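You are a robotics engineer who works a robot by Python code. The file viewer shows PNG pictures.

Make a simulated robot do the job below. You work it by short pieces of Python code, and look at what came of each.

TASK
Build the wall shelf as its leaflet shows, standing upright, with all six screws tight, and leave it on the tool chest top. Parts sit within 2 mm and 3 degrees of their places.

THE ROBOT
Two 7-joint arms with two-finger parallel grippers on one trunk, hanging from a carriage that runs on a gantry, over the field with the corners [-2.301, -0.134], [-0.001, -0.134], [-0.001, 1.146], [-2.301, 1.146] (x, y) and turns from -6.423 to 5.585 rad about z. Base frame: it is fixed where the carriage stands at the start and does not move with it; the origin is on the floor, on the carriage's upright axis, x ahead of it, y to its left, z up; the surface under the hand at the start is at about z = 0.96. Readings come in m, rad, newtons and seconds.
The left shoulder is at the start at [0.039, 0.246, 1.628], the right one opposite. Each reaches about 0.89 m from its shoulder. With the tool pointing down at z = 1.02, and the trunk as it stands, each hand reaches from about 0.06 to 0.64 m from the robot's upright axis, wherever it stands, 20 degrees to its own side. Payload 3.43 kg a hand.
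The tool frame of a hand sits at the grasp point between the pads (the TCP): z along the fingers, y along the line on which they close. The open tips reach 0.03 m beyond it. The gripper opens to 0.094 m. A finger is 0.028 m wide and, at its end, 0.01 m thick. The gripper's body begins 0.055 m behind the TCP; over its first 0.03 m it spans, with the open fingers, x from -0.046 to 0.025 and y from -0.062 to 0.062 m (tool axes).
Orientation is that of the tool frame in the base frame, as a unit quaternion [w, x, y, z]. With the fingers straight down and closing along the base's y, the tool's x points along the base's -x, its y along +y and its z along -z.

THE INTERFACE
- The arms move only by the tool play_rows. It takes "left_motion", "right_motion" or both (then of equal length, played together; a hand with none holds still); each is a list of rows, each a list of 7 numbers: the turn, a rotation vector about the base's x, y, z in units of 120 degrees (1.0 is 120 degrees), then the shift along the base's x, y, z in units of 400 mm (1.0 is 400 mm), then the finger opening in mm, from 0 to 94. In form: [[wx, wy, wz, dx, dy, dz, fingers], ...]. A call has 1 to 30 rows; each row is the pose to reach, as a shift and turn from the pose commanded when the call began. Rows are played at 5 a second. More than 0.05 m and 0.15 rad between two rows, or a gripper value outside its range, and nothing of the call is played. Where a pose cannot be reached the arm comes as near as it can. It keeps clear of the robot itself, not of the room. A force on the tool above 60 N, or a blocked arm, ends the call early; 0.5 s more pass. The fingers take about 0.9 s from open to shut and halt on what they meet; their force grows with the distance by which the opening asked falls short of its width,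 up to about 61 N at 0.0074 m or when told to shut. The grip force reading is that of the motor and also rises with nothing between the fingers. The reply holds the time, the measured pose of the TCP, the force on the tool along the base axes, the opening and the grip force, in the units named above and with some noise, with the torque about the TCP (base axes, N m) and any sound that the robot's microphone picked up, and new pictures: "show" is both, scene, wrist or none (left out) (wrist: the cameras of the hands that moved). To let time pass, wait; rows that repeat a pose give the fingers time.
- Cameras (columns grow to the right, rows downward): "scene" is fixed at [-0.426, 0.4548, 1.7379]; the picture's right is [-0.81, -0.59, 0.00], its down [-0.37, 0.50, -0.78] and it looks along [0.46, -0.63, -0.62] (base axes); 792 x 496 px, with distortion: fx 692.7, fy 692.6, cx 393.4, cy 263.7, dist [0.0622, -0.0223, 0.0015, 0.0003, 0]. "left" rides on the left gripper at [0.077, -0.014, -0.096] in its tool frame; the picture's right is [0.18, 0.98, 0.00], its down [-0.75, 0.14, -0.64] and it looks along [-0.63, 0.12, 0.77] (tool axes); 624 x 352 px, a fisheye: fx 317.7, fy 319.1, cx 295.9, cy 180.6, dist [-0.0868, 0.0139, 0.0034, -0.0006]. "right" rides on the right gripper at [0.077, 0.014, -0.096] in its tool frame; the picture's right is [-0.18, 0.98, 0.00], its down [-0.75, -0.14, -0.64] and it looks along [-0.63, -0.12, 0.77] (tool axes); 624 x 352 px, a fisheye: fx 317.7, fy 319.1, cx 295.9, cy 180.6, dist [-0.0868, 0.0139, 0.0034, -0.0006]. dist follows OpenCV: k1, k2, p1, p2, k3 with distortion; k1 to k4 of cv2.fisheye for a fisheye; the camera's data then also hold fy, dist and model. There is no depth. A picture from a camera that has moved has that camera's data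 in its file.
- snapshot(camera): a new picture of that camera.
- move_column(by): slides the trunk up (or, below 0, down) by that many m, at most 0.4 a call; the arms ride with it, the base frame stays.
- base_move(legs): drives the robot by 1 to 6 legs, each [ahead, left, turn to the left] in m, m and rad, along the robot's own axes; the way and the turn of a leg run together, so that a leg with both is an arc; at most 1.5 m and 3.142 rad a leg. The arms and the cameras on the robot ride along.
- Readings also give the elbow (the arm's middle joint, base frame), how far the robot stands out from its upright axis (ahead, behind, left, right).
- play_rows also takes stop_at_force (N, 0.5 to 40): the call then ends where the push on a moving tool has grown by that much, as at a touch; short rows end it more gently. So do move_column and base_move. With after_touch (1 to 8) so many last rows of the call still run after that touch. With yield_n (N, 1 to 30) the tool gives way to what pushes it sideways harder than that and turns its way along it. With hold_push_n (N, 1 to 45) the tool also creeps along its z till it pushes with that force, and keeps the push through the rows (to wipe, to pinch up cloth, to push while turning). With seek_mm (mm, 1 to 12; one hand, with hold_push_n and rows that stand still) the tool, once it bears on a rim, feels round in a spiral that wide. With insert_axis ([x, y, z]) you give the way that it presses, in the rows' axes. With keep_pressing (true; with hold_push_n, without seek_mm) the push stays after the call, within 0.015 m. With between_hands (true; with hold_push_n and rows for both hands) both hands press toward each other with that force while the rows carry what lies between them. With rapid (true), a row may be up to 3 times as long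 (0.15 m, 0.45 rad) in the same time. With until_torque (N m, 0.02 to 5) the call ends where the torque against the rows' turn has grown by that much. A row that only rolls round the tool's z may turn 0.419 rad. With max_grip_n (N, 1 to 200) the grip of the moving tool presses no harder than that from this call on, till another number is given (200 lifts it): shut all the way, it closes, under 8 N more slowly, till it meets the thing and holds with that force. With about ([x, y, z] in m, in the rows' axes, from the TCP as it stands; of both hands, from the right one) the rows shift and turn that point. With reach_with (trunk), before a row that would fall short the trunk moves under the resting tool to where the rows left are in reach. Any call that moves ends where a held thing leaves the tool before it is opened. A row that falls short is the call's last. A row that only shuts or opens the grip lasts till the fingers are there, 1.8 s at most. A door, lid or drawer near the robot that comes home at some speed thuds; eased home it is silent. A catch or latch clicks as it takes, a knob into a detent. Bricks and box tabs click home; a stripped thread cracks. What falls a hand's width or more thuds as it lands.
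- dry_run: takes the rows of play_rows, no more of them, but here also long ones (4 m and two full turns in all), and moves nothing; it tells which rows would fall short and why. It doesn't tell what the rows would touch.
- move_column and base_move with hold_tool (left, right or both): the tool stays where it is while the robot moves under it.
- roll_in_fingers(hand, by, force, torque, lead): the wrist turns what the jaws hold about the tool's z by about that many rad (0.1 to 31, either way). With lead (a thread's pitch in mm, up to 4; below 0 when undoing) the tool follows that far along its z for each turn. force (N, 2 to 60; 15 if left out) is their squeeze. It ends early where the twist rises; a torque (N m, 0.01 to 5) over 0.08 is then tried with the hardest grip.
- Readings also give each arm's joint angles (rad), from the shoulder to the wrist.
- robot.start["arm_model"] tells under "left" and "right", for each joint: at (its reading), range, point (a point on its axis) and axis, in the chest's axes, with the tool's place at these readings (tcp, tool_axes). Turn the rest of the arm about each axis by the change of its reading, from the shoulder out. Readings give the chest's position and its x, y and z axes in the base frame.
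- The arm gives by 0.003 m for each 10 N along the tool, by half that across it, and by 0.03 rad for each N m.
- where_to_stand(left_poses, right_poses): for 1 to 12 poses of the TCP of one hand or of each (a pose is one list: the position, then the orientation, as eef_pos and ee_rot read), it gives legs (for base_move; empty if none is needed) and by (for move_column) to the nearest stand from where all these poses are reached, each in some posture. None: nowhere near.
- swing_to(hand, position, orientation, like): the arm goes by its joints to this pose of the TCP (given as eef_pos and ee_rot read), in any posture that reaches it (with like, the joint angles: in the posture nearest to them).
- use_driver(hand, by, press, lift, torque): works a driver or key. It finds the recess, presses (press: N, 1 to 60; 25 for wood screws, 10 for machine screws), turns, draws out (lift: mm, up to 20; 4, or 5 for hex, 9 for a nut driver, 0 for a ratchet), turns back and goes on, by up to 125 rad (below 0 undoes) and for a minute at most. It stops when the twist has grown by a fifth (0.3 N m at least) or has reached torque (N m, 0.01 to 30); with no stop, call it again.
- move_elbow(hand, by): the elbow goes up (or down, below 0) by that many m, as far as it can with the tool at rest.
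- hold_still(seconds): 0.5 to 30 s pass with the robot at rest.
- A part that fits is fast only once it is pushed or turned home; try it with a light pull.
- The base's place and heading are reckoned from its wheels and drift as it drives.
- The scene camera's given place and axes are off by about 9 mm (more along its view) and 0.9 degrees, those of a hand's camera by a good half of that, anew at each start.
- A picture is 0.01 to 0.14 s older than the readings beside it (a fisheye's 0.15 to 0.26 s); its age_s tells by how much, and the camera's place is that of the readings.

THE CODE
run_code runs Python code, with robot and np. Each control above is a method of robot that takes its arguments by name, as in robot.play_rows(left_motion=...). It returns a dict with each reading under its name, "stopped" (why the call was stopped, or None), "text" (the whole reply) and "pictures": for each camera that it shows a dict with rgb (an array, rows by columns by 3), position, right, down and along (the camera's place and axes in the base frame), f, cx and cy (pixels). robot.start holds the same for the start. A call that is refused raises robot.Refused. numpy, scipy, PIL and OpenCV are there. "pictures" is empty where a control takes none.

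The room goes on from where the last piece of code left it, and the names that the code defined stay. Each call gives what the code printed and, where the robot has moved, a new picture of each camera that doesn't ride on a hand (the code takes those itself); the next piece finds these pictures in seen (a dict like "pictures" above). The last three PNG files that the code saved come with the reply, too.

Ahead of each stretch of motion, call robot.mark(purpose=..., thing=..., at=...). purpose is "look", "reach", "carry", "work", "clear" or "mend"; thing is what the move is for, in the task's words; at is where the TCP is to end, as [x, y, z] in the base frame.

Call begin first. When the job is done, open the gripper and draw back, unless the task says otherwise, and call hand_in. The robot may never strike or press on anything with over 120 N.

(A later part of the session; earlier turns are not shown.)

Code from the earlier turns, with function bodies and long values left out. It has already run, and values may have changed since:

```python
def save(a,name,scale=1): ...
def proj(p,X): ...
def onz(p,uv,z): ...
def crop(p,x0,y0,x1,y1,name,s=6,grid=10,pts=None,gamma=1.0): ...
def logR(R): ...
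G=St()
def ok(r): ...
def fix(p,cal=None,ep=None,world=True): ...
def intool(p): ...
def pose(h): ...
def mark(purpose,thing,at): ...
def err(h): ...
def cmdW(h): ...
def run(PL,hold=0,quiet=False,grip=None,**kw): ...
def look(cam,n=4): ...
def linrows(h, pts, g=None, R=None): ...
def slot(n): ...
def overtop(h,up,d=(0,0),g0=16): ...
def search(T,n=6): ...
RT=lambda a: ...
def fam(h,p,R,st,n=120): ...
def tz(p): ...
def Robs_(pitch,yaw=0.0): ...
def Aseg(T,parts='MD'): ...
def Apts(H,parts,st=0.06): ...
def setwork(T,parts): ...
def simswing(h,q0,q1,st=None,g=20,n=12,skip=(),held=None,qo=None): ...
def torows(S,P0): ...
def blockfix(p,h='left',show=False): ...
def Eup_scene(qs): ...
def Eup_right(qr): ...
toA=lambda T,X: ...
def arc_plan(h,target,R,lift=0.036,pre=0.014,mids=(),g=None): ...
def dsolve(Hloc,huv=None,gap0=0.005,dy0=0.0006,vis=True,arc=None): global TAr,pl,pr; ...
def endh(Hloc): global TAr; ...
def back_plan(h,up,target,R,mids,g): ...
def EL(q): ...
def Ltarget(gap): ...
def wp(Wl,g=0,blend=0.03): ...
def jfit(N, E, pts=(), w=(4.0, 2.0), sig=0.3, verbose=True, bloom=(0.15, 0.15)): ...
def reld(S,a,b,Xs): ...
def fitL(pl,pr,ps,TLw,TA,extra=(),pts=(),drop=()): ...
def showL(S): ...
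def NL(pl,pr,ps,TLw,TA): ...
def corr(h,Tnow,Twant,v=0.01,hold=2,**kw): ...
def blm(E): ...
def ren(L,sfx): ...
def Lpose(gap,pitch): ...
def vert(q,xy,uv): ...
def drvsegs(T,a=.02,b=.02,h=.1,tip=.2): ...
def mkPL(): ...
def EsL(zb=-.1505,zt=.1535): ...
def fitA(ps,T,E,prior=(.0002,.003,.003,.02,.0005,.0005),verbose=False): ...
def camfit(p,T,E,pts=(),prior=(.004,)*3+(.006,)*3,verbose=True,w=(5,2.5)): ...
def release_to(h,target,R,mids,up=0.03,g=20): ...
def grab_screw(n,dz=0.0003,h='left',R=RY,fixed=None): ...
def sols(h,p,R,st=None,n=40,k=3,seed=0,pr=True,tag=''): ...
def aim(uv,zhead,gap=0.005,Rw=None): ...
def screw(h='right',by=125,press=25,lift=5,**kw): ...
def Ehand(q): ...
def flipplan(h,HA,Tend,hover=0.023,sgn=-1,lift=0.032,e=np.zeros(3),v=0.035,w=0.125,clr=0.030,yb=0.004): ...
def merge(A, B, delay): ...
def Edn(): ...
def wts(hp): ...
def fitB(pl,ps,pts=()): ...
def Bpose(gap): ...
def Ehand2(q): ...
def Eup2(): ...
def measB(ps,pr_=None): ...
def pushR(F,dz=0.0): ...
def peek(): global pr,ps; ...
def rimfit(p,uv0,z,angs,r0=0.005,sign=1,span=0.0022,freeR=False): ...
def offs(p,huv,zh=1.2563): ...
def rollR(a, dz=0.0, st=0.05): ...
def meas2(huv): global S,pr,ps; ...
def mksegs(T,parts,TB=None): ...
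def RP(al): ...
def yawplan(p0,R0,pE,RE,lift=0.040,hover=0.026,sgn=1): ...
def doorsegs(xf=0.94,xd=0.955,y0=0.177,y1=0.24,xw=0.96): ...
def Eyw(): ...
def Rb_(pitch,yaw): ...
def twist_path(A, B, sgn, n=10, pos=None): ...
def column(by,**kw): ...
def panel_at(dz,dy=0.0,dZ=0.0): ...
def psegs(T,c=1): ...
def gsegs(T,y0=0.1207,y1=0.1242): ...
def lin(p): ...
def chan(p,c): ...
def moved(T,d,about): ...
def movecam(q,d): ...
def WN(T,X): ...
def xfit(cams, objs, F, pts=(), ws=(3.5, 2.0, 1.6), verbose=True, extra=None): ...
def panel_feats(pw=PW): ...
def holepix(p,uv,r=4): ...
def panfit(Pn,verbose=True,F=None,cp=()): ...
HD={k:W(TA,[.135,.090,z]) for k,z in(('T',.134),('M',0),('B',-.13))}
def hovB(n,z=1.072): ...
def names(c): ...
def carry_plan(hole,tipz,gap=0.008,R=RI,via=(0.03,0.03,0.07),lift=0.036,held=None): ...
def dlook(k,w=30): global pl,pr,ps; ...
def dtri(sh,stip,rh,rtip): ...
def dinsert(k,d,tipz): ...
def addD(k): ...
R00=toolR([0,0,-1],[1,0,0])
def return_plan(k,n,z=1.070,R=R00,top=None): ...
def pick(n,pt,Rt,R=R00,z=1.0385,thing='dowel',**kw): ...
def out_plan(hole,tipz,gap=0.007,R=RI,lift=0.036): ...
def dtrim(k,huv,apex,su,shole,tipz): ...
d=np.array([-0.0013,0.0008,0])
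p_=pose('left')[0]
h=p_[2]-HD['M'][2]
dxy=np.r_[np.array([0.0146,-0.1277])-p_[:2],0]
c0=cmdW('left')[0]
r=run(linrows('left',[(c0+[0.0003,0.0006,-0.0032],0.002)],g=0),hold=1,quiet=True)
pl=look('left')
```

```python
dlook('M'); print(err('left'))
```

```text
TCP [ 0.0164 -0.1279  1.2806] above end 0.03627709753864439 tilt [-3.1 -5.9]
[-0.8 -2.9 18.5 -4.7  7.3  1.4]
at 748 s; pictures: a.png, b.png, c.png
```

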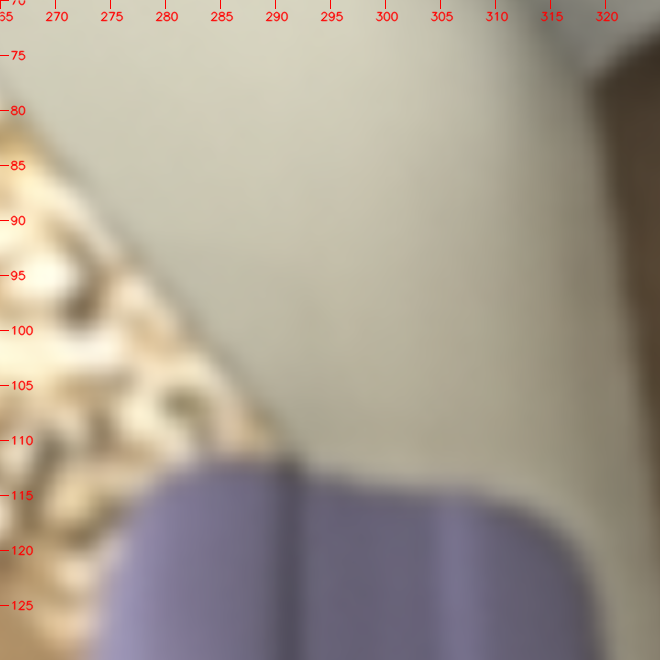

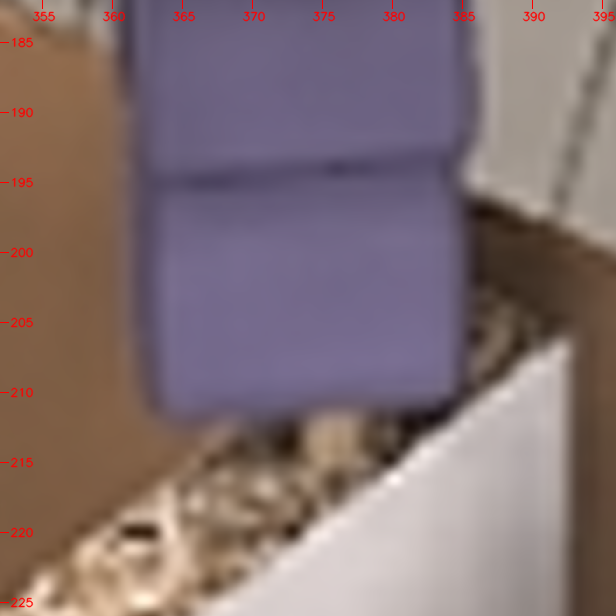

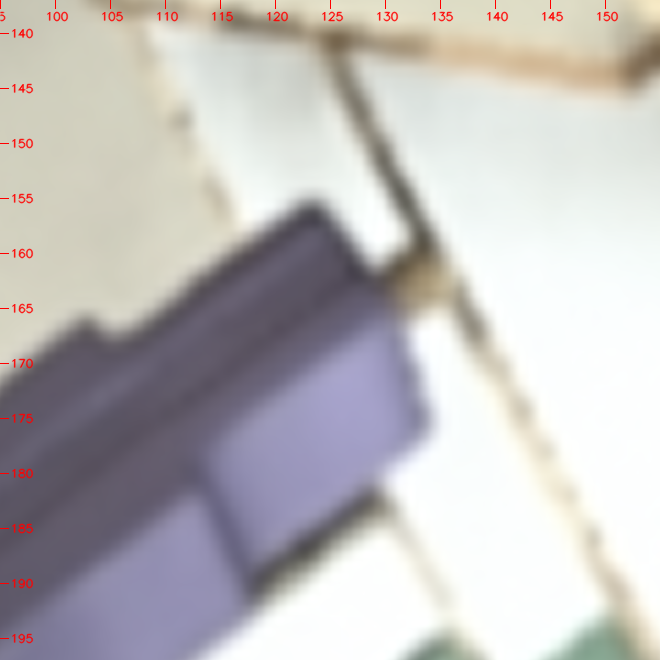

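```python
addD('M'); print(G.empty)
PL,tg=return_plan('M','a4'); mark('reach','dowel',tg-[0,0,0.031]); r=ok(run(PL,quiet=True))
pl=look('left'); pt,Rt=blockfix(pl,'left'); print(pt,logR(Rt@R00.T),slot('a4'))
ps=look('scene'); pr=look('right')
u,v=proj(fix(ps),HD['M'])[0]; crop(ps,int(u)-20,int(v)-30,int(u)+130,int(v)+60,'b.png',s=6,grid=10)
u,v=proj(fix(pr),HD['M'])[0]; crop(pr,int(u)-100,int(v)-80,int(u)+60,int(v)+60,'c.png',s=5,grid=10)
save(pl['rgb'],'a.png',1.5)
```

```text
['b0', 'a0', 'a1', 'a2', 'c0', 'b4', 'b1', 'c1', 'b2', 'b3', 'c2', 'a3']
9 marks [-1.  7.]
shift [ 4.73 -1.32  1.92 -2.44 -0.35 -8.75] sd [0.37 0.37 0.42 1.9  1.96 1.46] res [ 0.  -0.7 -0.3 -0.8 -0.3 -0.5 -0.2 -0.1  0.   1.   0.2 -0.3  0.2  0.1  0.2  0.7 -0.3  0.4]
[ 0.3905 -0.2489  1.0738] [-0.0003 -0.0032 -0.0066] [ 0.3924 -0.2502  1.0148]
at 752 s; pictures: scene, b.png, c.png, a.png
```

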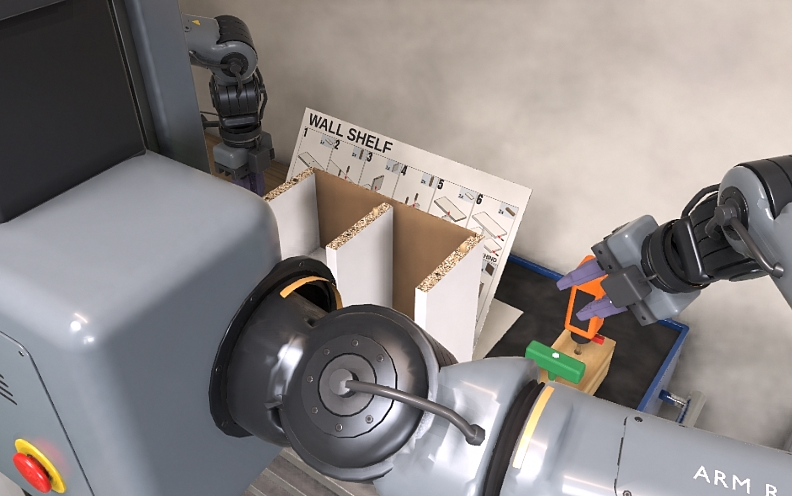

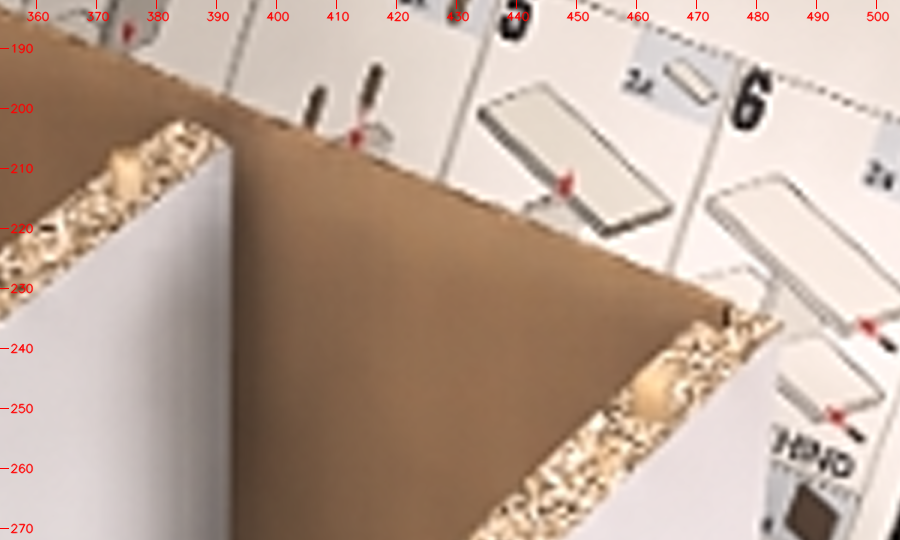

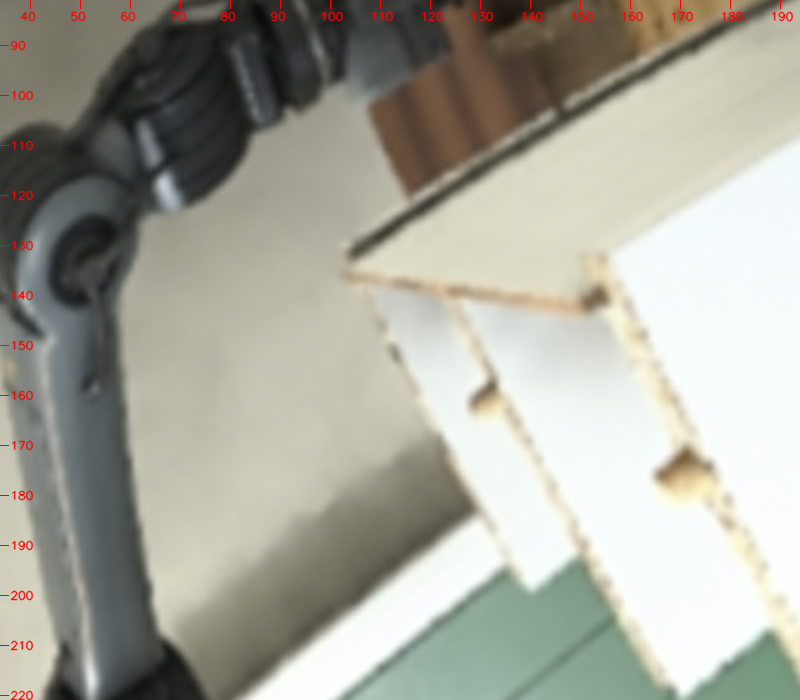

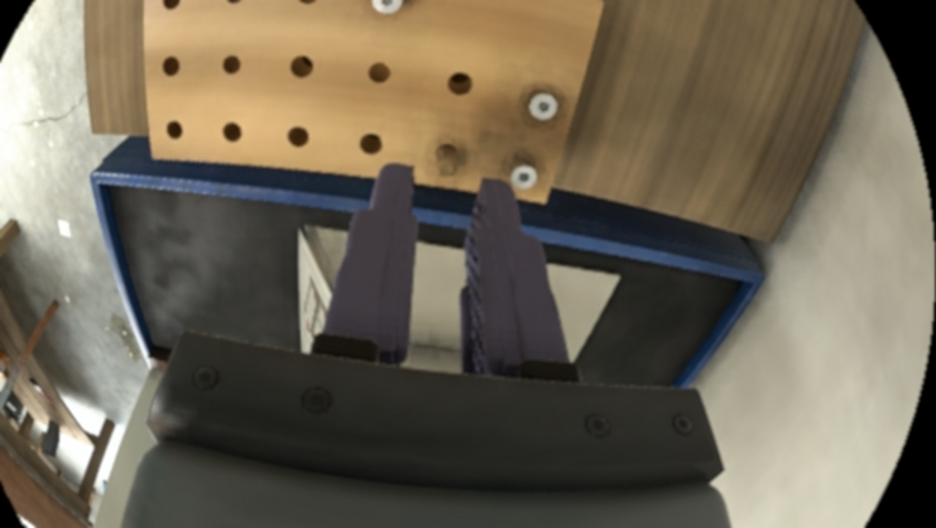

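```python
p2,R2_=pick('a4',pt,Rt); G.dw=R2_.T@(np.r_[slot('a4')[:2],0.9897]-p2); print('dowel tip in tool',G.dw)
print(G.held, G.r['left_opening'])
```

```text
8 marks [1. 8.]
shift [ 4.4  -0.66  1.4  -2.75  0.02 -8.3 ] sd [0.32 0.3  0.4  1.86 1.94 1.51] res [ 0.  -0.7 -0.4 -0.8 -0.2 -0.3 -0.3  0.1  0.3 -0.3  0.3  0.3  0.3  1.  -0.4  0.5]
gripped 0.0057 true [ 0.3917 -0.2503  1.0369] F [-0.2, -1.2, 2.2]
dowel tip in tool [ 0.0005 -0.0001  0.0472]
{'left': None, 'right': None} 0.0057
at 754 s; pictures: scene
```

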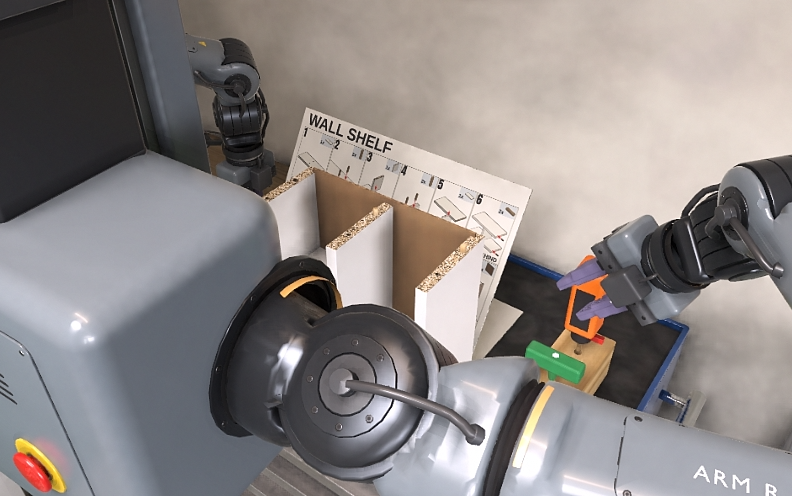

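```python
tipz=0.0475
PL,tg=out_plan(HD['T']+[0,-0.0006,0],tipz,gap=0.006); print(len(PL['left'][1]),tg)
mark('carry','dowel',tg); r=ok(run(PL,quiet=True)); print(err('left'),r['left_opening'])
dlook('T'); crop(pl,265,80,325,140,'a.png',s=11,grid=5)
```

```text
15 [ 0.1484 -0.127   1.2983]
[ 0.8  0.8 -0.5  4.7  4.6 -2.4] 0.0057
TCP [ 0.1492 -0.1262  1.2978] above end 0.05298952891176434 tilt [-4.6  4.7]
at 757 s; pictures: scene, b.png, c.png, a.png
```

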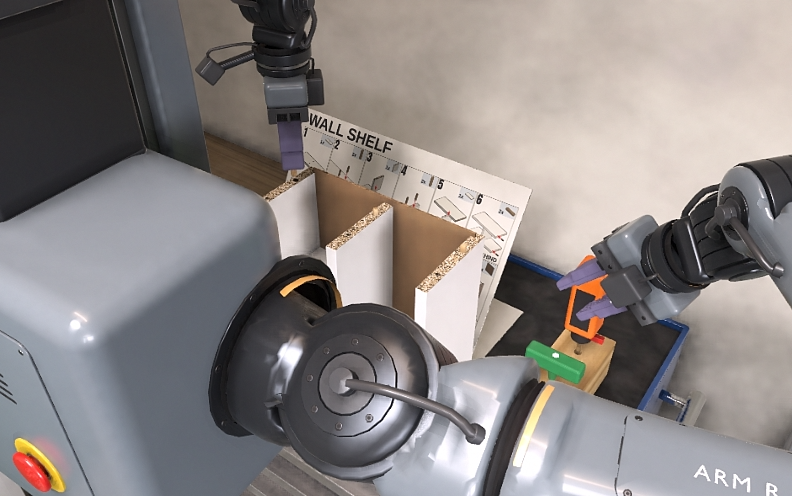

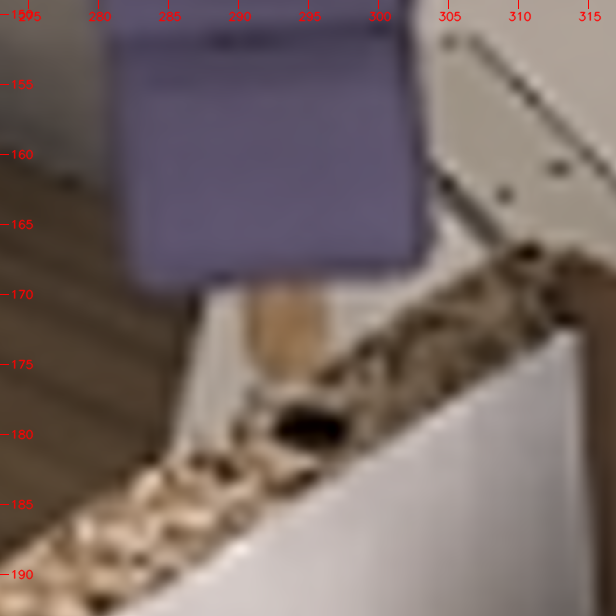

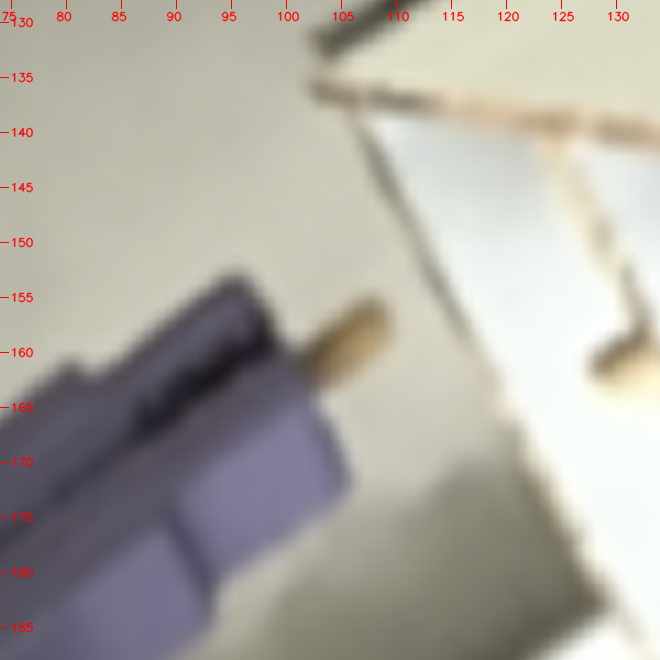

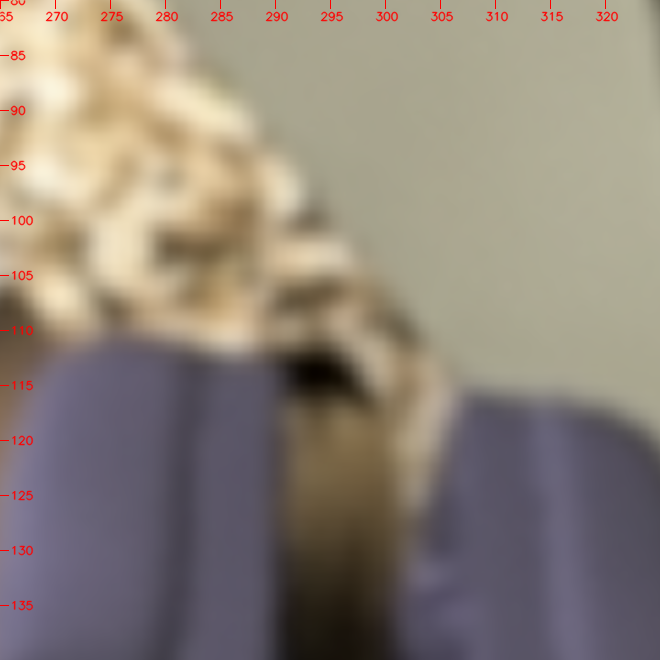

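```python
qs=fix(ps); H=onz(qs,[(295.2,179.5)],HD['T'][2])[0]; print(H,proj(qs,[H,H+[0,0,0.005],H+[0,0,0.012],H+[0,0,0.02]]))
dl=dtrim('T',(293.2,116.3),(295.5,116.3),293.5,(295.2,179.5),0.0478)
q=intool(pl); print(proj(q,[[0.003,-0.0005,0.0478-0.0008],[0.003,-0.0005,0.053],[0,-0.0005,0.053]]))
```

```text
[ 0.1488 -0.1262  1.2448] [[295.2    179.5   ]
 [294.8911 176.3227]
 [294.4546 171.8376]
 [293.9501 166.6585]]
hole in tool [ 0.0004 -0.0004  0.053 ] dowel [-0.     -0.0005  0.047 ] move by left cam [ 0.3   0.24 -5.19] along scene right -0.42 scene says 1.39
[[293.8176 117.3293]
 [293.906  112.1355]
 [292.9516 116.8286]]
at 757 s; pictures: none, as the robot has not moved
```

```python
c0=cmdW('left')[0]; d=np.array([-0.0014,-0.0003,0]); mark('work','dowel',HD['T']+[0,0,0.0375])
r=run(linrows('left',[(c0+d+[0,0,-0.002],0.003),(c0+d+[0,0,-0.0052],0.002)]),quiet=True,hold=1)
print(r['stopped'],r['left_force'],err('left'))
dlook('T'); crop(pl,265,80,325,140,'a.png',s=11,grid=5)
```

```text
None [0.0, -0.4, -0.6] [-0.6  1.3  0.4  4.7  2.7 -4.2]
TCP [ 0.1465 -0.126   1.2935] above end 0.04870735393521253 tilt [-2.7  4.7]
at 758 s; pictures: scene, b.png, c.png, a.png
```

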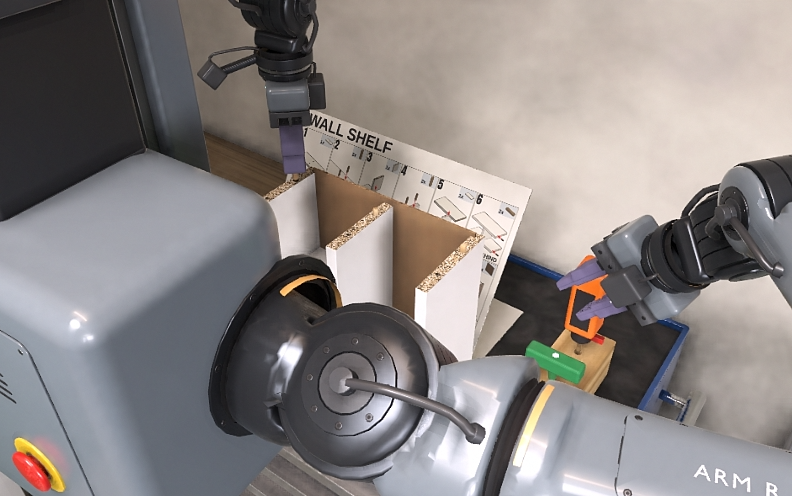

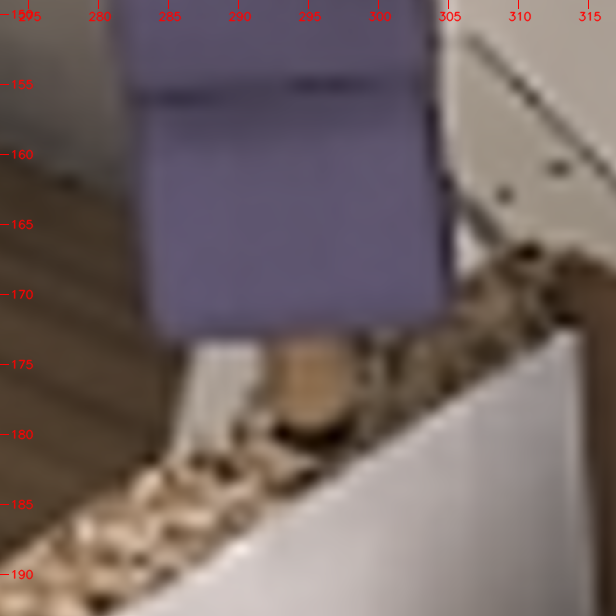

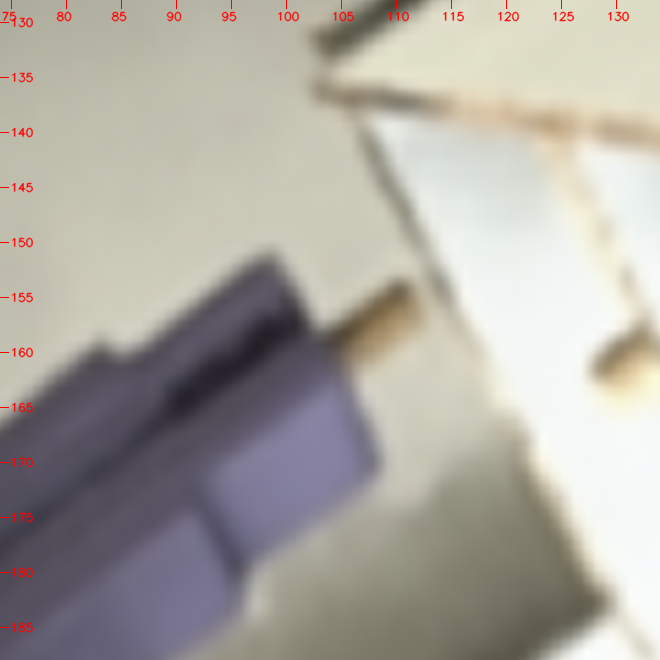

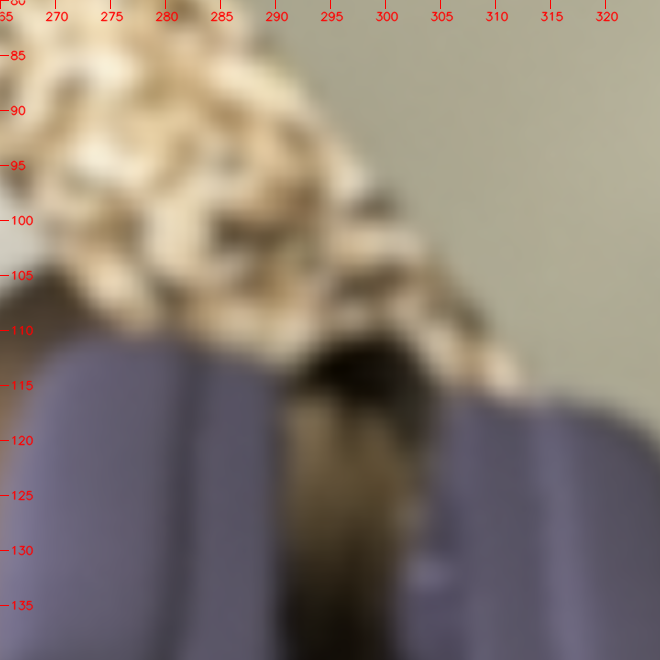

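```python
c0=cmdW('left')[0]; d=np.array([0.0012,-0.0009,0])
r=run(linrows('left',[(c0+d+[0,0,-0.0016],0.003)]),quiet=True,hold=1)
print(r['stopped'],r['left_force'],err('left'))
dlook('T'); crop(pl,265,80,325,140,'a.png',s=11,grid=5)
```

```text
None [-0.3, 0.0, -0.3] [-0.3  0.5  0.7  4.2  4.4 -2.5]
TCP [ 0.148  -0.1277  1.2922] above end 0.04741586599022285 tilt [-4.4  4.2]
at 759 s; pictures: scene, b.png, c.png, a.png
```

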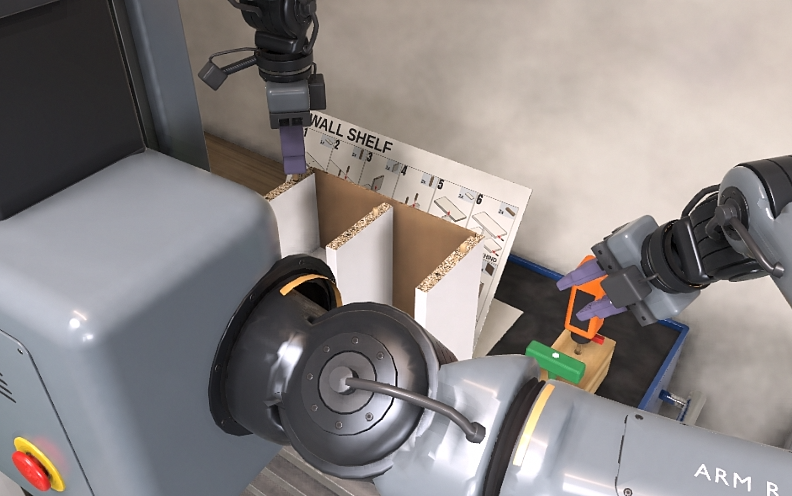

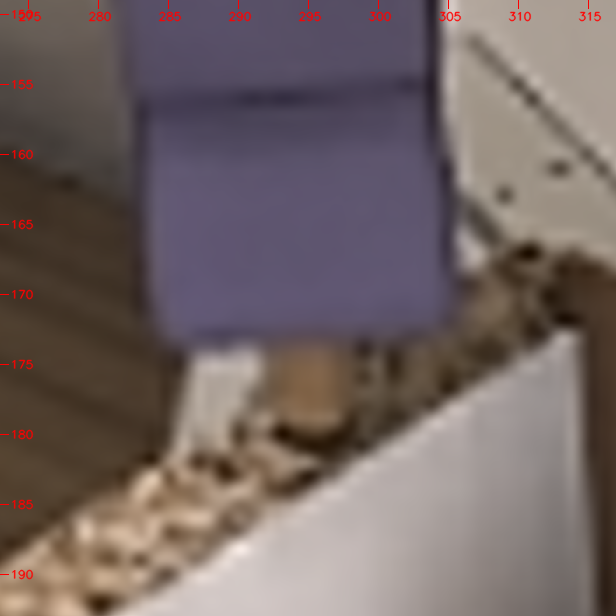

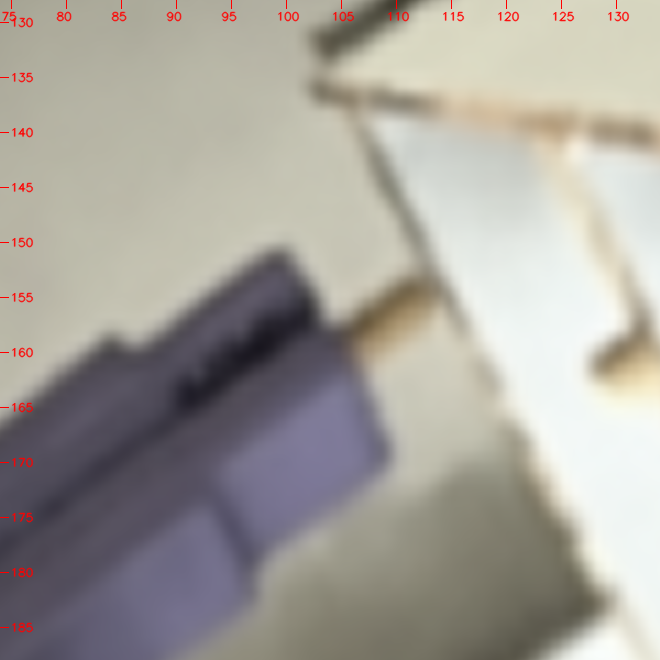

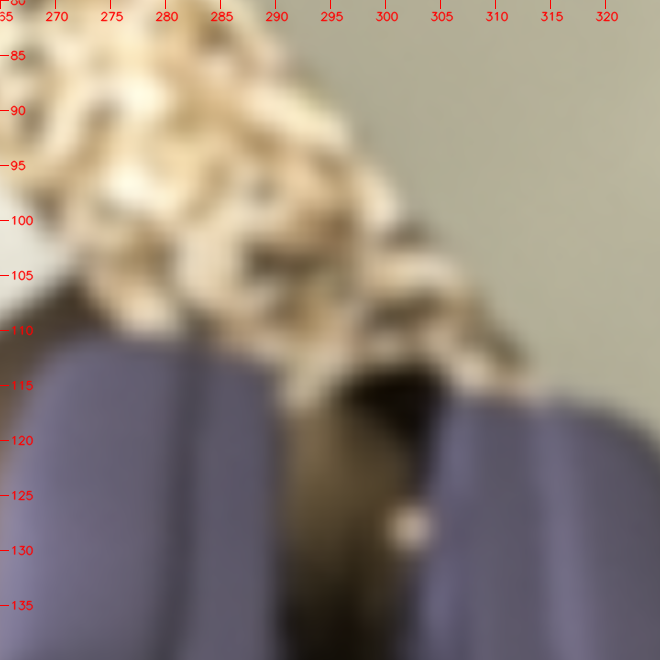

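```python
r=robot.snapshot(camera='left'); p=r['pictures']['left']; print({k:v for k,v in p.items() if k!='rgb'}); print(r['text'])
dlook('T'); crop(pl,265,80,325,140,'a.png',s=11,grid=5)
for x in G.log[-3:]: print(x['text'][:420],'\n')
```

```text
{'position': array([ 0.1923, -0.063 ,  1.3875]), 'right': array([ 0.826 , -0.5638, -0.0054]), 'down': array([-0.4294, -0.6352,  0.642 ]), 'along': array([-0.3653, -0.5279, -0.7668]), 'f': 317.7, 'cx': 295.9, 'cy': 180.6, 'fy': 319.1, 'dist': array([-0.0868,  0.0139,  0.0034, -0.0006]), 'model': 'fisheye', 'age_s': 0.252}
taken
TCP [ 0.148  -0.1277  1.2922] above end 0.04741586599022285 tilt [-4.4  4.2]
time_s: 757.2
left_eef_pos: [0.1494, -0.1268, 1.298]
left_ee_rot: [-0.003, 0.924, 0.383, -0.002]
left_force: [-0.4, -1.2, 0.6]
left_ft_torque: [0.01, 0.03, 0.0]
left_opening: 0.0057
left_grasp_force: 61.0
left_joint angles: [2.396, 0.524, -2.033, 2.082, -1.208, 0.609, 2.236]
left_elbow: [0.397, 0.0295, 1.6161]
right_eef_pos: [-0.2676, -0.1539, 1.2447]
right_ee_rot: [0.205, -0.606, 0.718, -0.275]
right_force: [0.3, 0. 

time_s: 758.0
left_eef_pos: [0.1469, -0.1267, 1.2936]
left_ee_rot: [-0.003, 0.924, 0.382, 0.0]
left_force: [0.0, -0.4, -0.6]
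left_ft_torque: [-0.02, 0.02, 0.0]
left_opening: 0.0057
left_grasp_force: 60.9
left_joint angles: [2.398, 0.511, -2.049, 2.089, -1.183, 0.6, 2.251]
left_elbow: [0.3948, 0.0295, 1.621]
right_eef_pos: [-0.2677, -0.1539, 1.2448]
right_ee_rot: [0.205, -0.606, 0.718, -0.275]
right_force: [-0.1, -0.4 

time_s: 758.5
left_eef_pos: [0.1486, -0.128, 1.2929]
left_ee_rot: [-0.003, 0.924, 0.383, -0.001]
left_force: [-0.3, 0.0, -0.3]
left_ft_torque: [-0.01, 0.01, -0.03]
left_opening: 0.0057
left_grasp_force: 61.1
left_joint angles: [2.395, 0.515, -2.053, 2.086, -1.182, 0.597, 2.246]
left_elbow: [0.395, 0.0291, 1.6201]
right_eef_pos: [-0.2677, -0.1539, 1.2446]
right_ee_rot: [0.205, -0.606, 0.718, -0.275]
right_force: [-0.4
at 759 s; pictures: b.png, c.png, a.png
```

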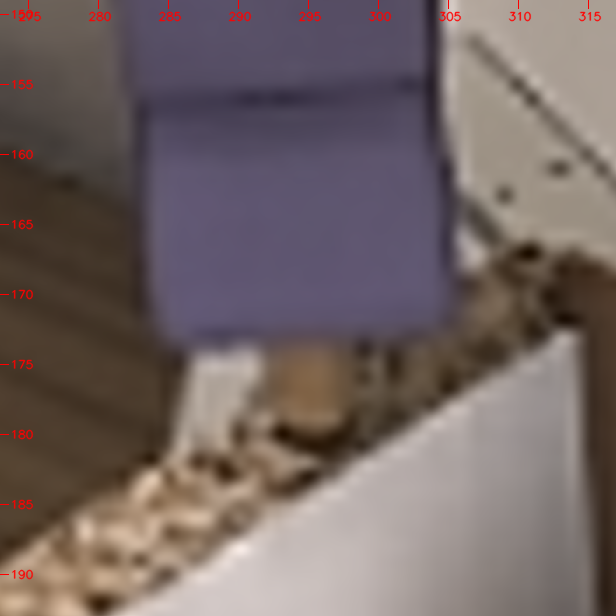

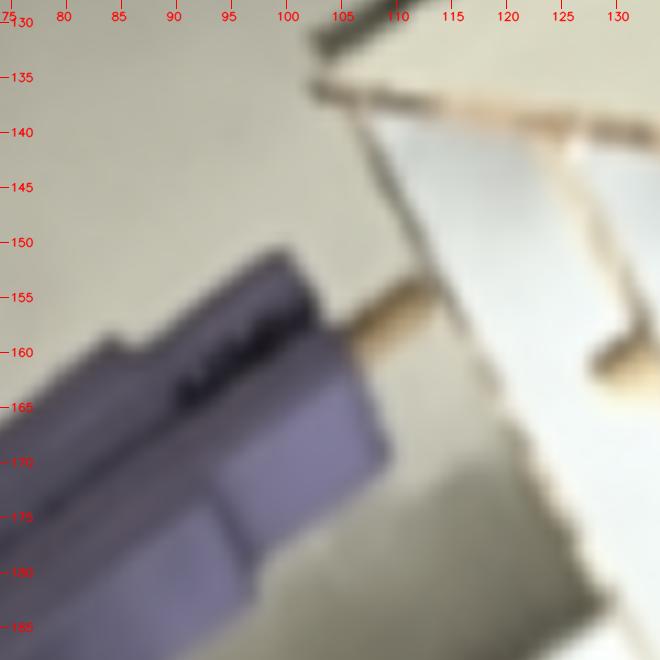

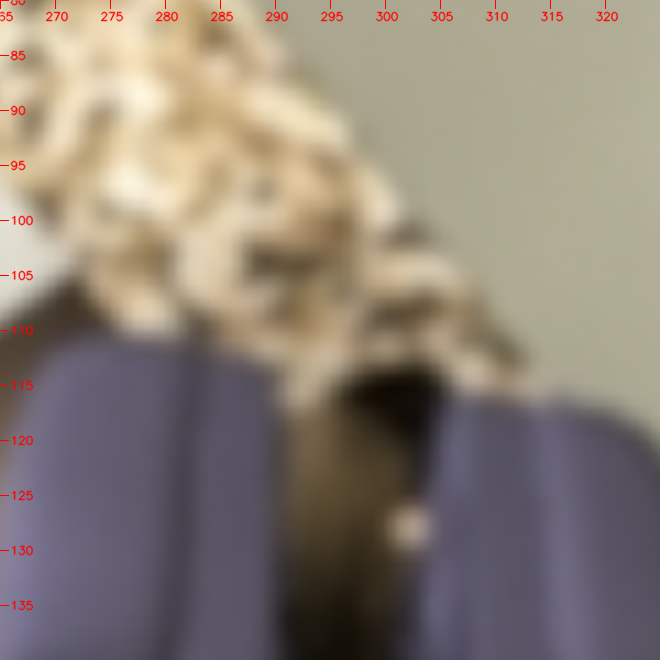

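```python
c0=cmdW('left')[0]; d=np.array([0.0020,-0.0019,0])
r=run(linrows('left',[(c0+d,0.003)]),quiet=True,hold=2)
print(r['stopped'],r['left_force'],err('left'),r['left_joint angles'])
dlook('T'); crop(pl,265,80,325,140,'a.png',s=11,grid=5)
```

```text
None [0.2, -0.6, 0.4] [-0.   1.3  1.3  5.   4.  -3.4] [2.395, 0.518, -2.056, 2.084, -1.185, 0.597, 2.238]
TCP [ 0.1502 -0.1288  1.2928] above end 0.04797504864235291 tilt [-4.  5.]
at 759 s; pictures: scene, b.png, c.png, a.png
```

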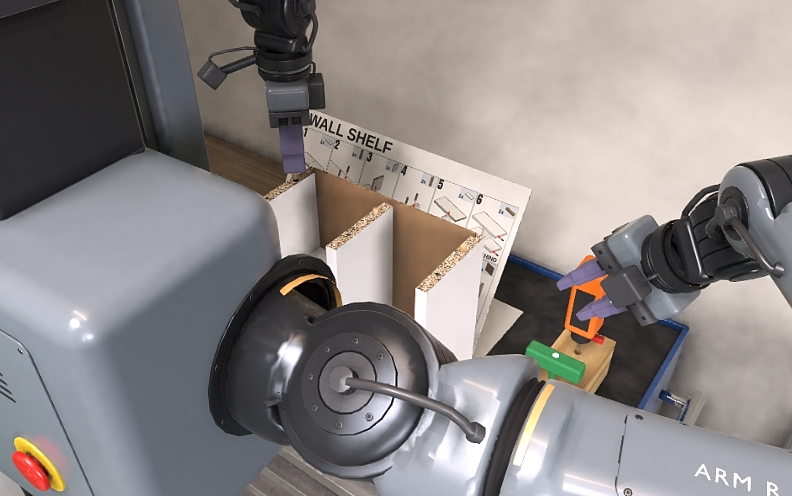

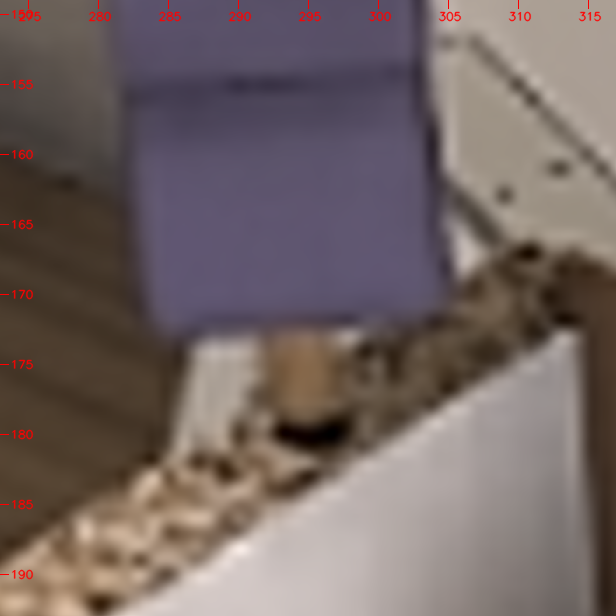

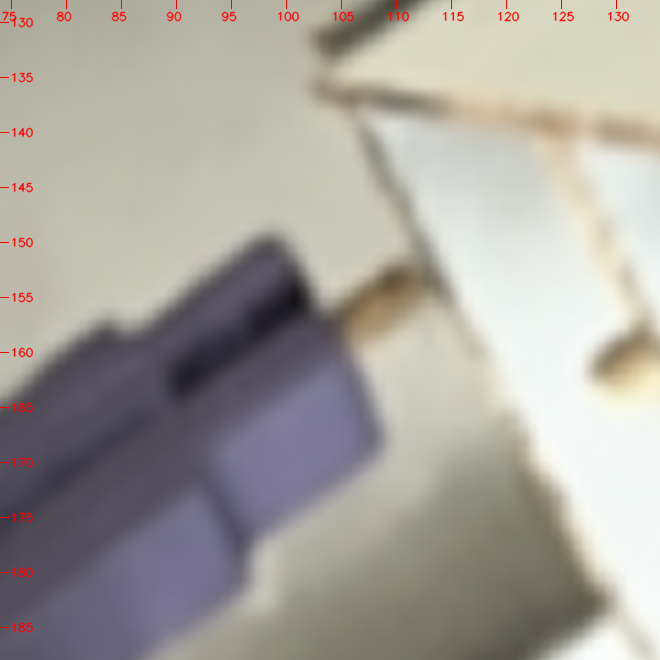

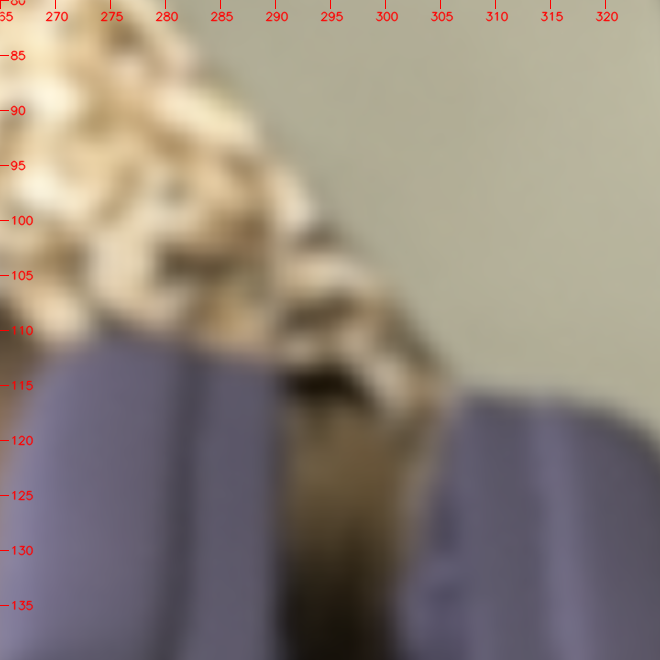

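```python
c0=cmdW('left')[0]; print(c0); d=np.array([-0.0021,0.0017,-0.0012])
r=run(linrows('left',[(c0+d,0.004)]),quiet=True,hold=2)
print(r['stopped'],r['left_force'],err('left'),r['left_joint angles'])
dlook('T'); crop(pl,265,80,325,140,'a.png',s=11,grid=5)
```

```text
[ 0.1502 -0.1301  1.2915]
None [0.3, 0.2, 0.5] [-0.9  0.7  0.   5.4  3.9 -3.4] [2.389, 0.513, -2.051, 2.087, -1.182, 0.593, 2.248]
TCP [ 0.1472 -0.1277  1.2903] above end 0.04551342454064389 tilt [-3.9  5.5]
at 760 s; pictures: scene, b.png, c.png, a.png
```

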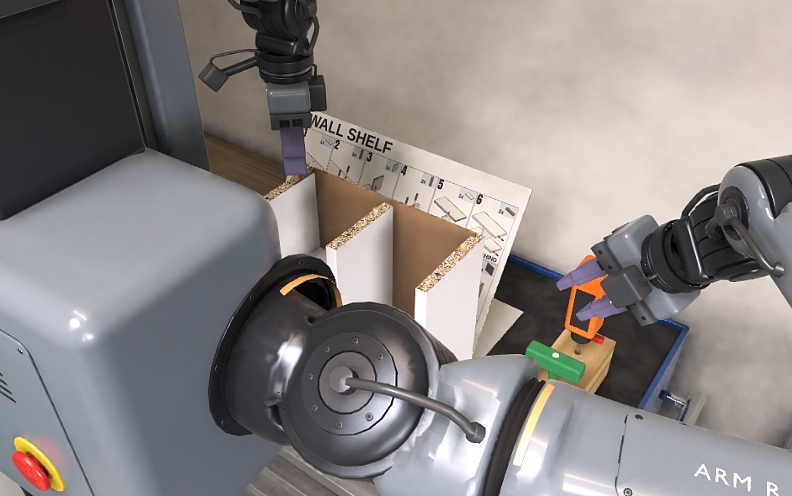

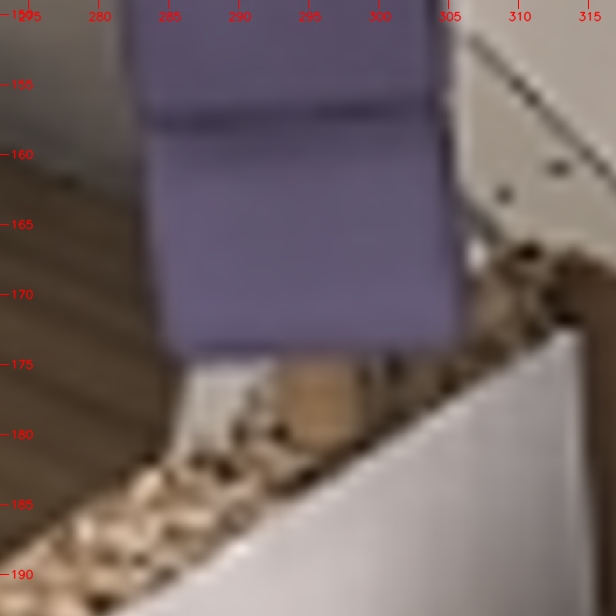

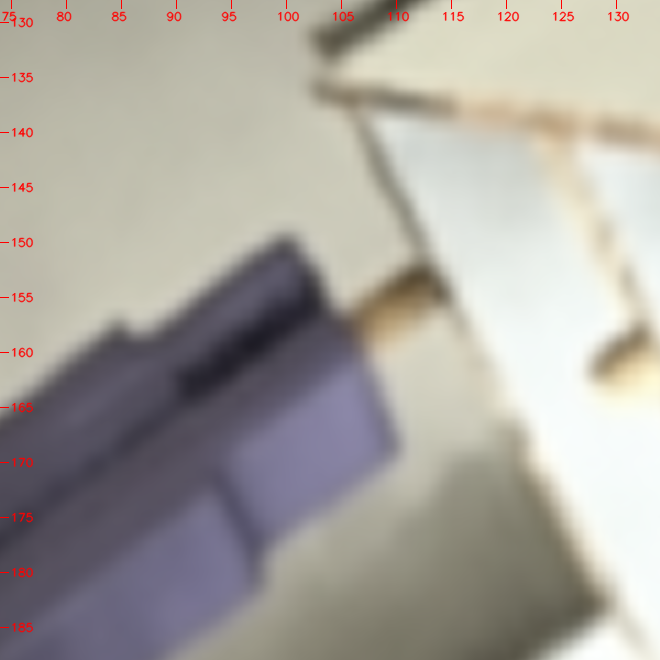

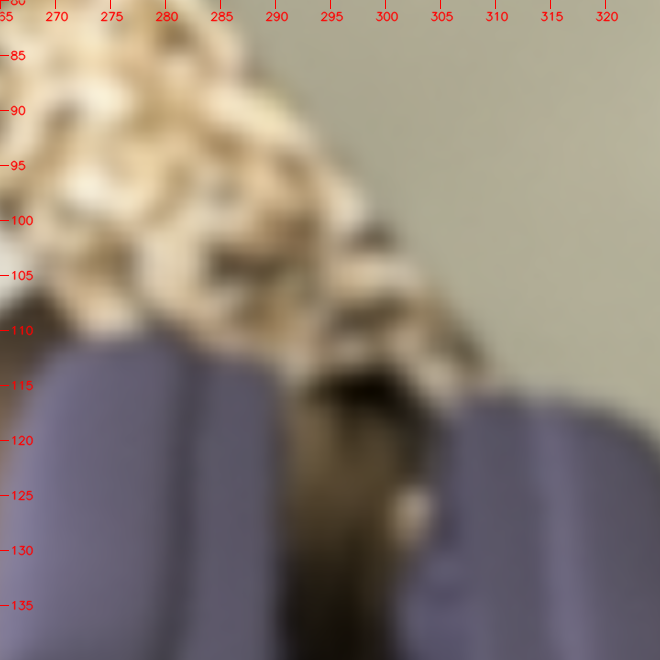

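```python
c0=cmdW('left')[0]; d=np.array([0.0016,-0.0005,0])
r=run(linrows('left',[(c0+d,0.002),(c0+d+[0,0,-0.0001],0.002),(c0+d+[0,0,-0.016],0.003)]),stop_at_force=14,quiet=True)
print(r['stopped'],r['left_force'],pose('left')[0]-HD['T'])
dlook('T'); crop(pl,265,80,325,140,'a.png',s=11,grid=5)
```

```text
None [1.6, 0.8, 6.6] [ 0.0013 -0.0032  0.0335]
TCP [ 0.1498 -0.1296  1.2783] above end 0.03352923106297845 tilt [-2.4  0.9]
at 762 s; pictures: scene, b.png, c.png, a.png
```

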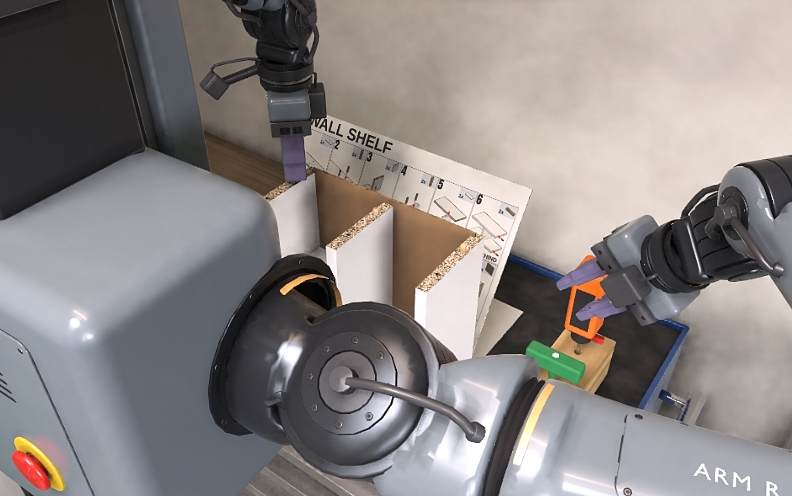

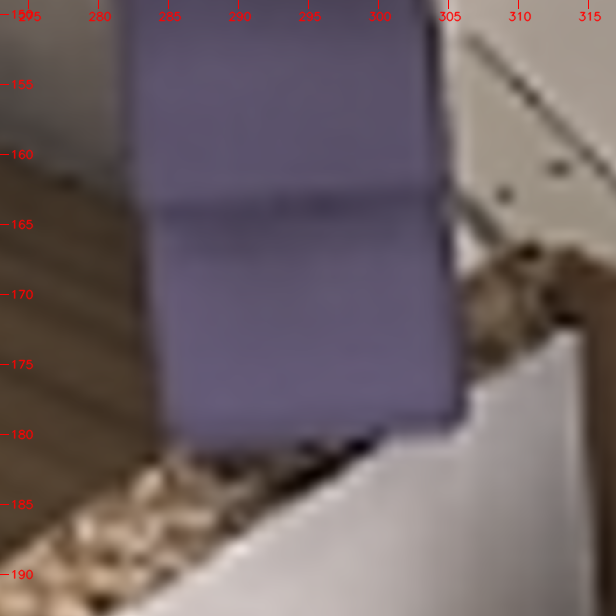

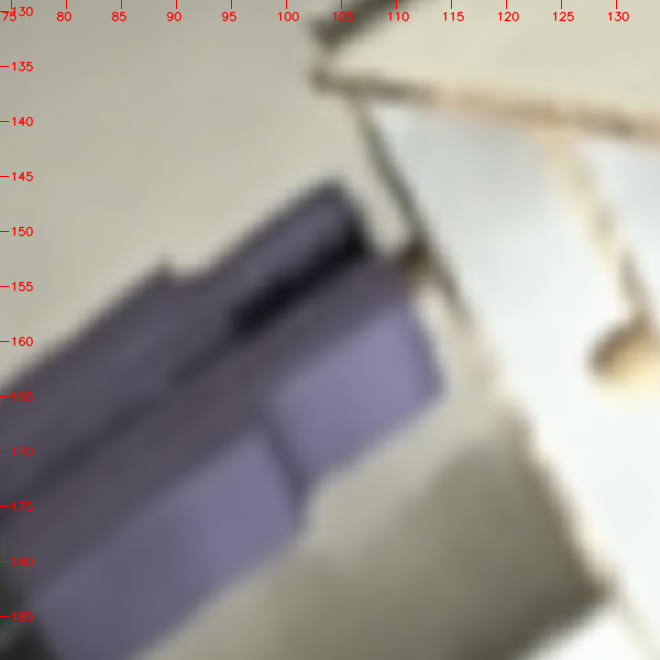

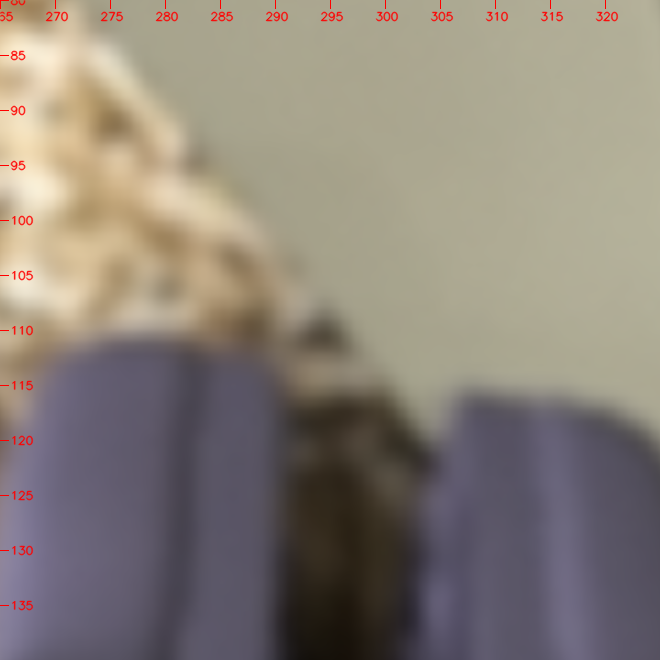

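```python
mark('work','dowel',HD['T']+[0,0,0.036]); p_in=pose('left')[0]
r=overtop('left',0.052-(cmdW('left')[0][2]-HD['T'][2])); p_=pose('left')[0]; print(p_-HD['T'],r['left_opening'],r['left_force'],err('left'))
c0=cmdW('left')[0]; h=c0[2]-HD['T'][2]
r=run(linrows('left',[(c0+[0,0,0.044-h],0.005),(c0+[0.001,0.003,0.035-0.0185-h],0.004)],g=0),hold=2,quiet=True)
print(r['stopped'],r['left_force'],r.get('left_mean force'),pose('left')[0]-HD['T'])
dlook('T')
```

```text
[ 0.0012 -0.0033  0.0515] 0.0 [0.3, 0.9, 0.0] [-0.1 -0.8 -0.5  4.2  2.  -3.7]
None [-2.2, 0.3, 47.0] [-1.72, 2.29, 47.79] [ 0.0005 -0.0039  0.0371]
TCP [ 0.1489 -0.1303  1.2819] above end 0.03706129256164248 tilt [-10.6  -3.1]
at 767 s; pictures: scene, a.png, b.png, c.png
```

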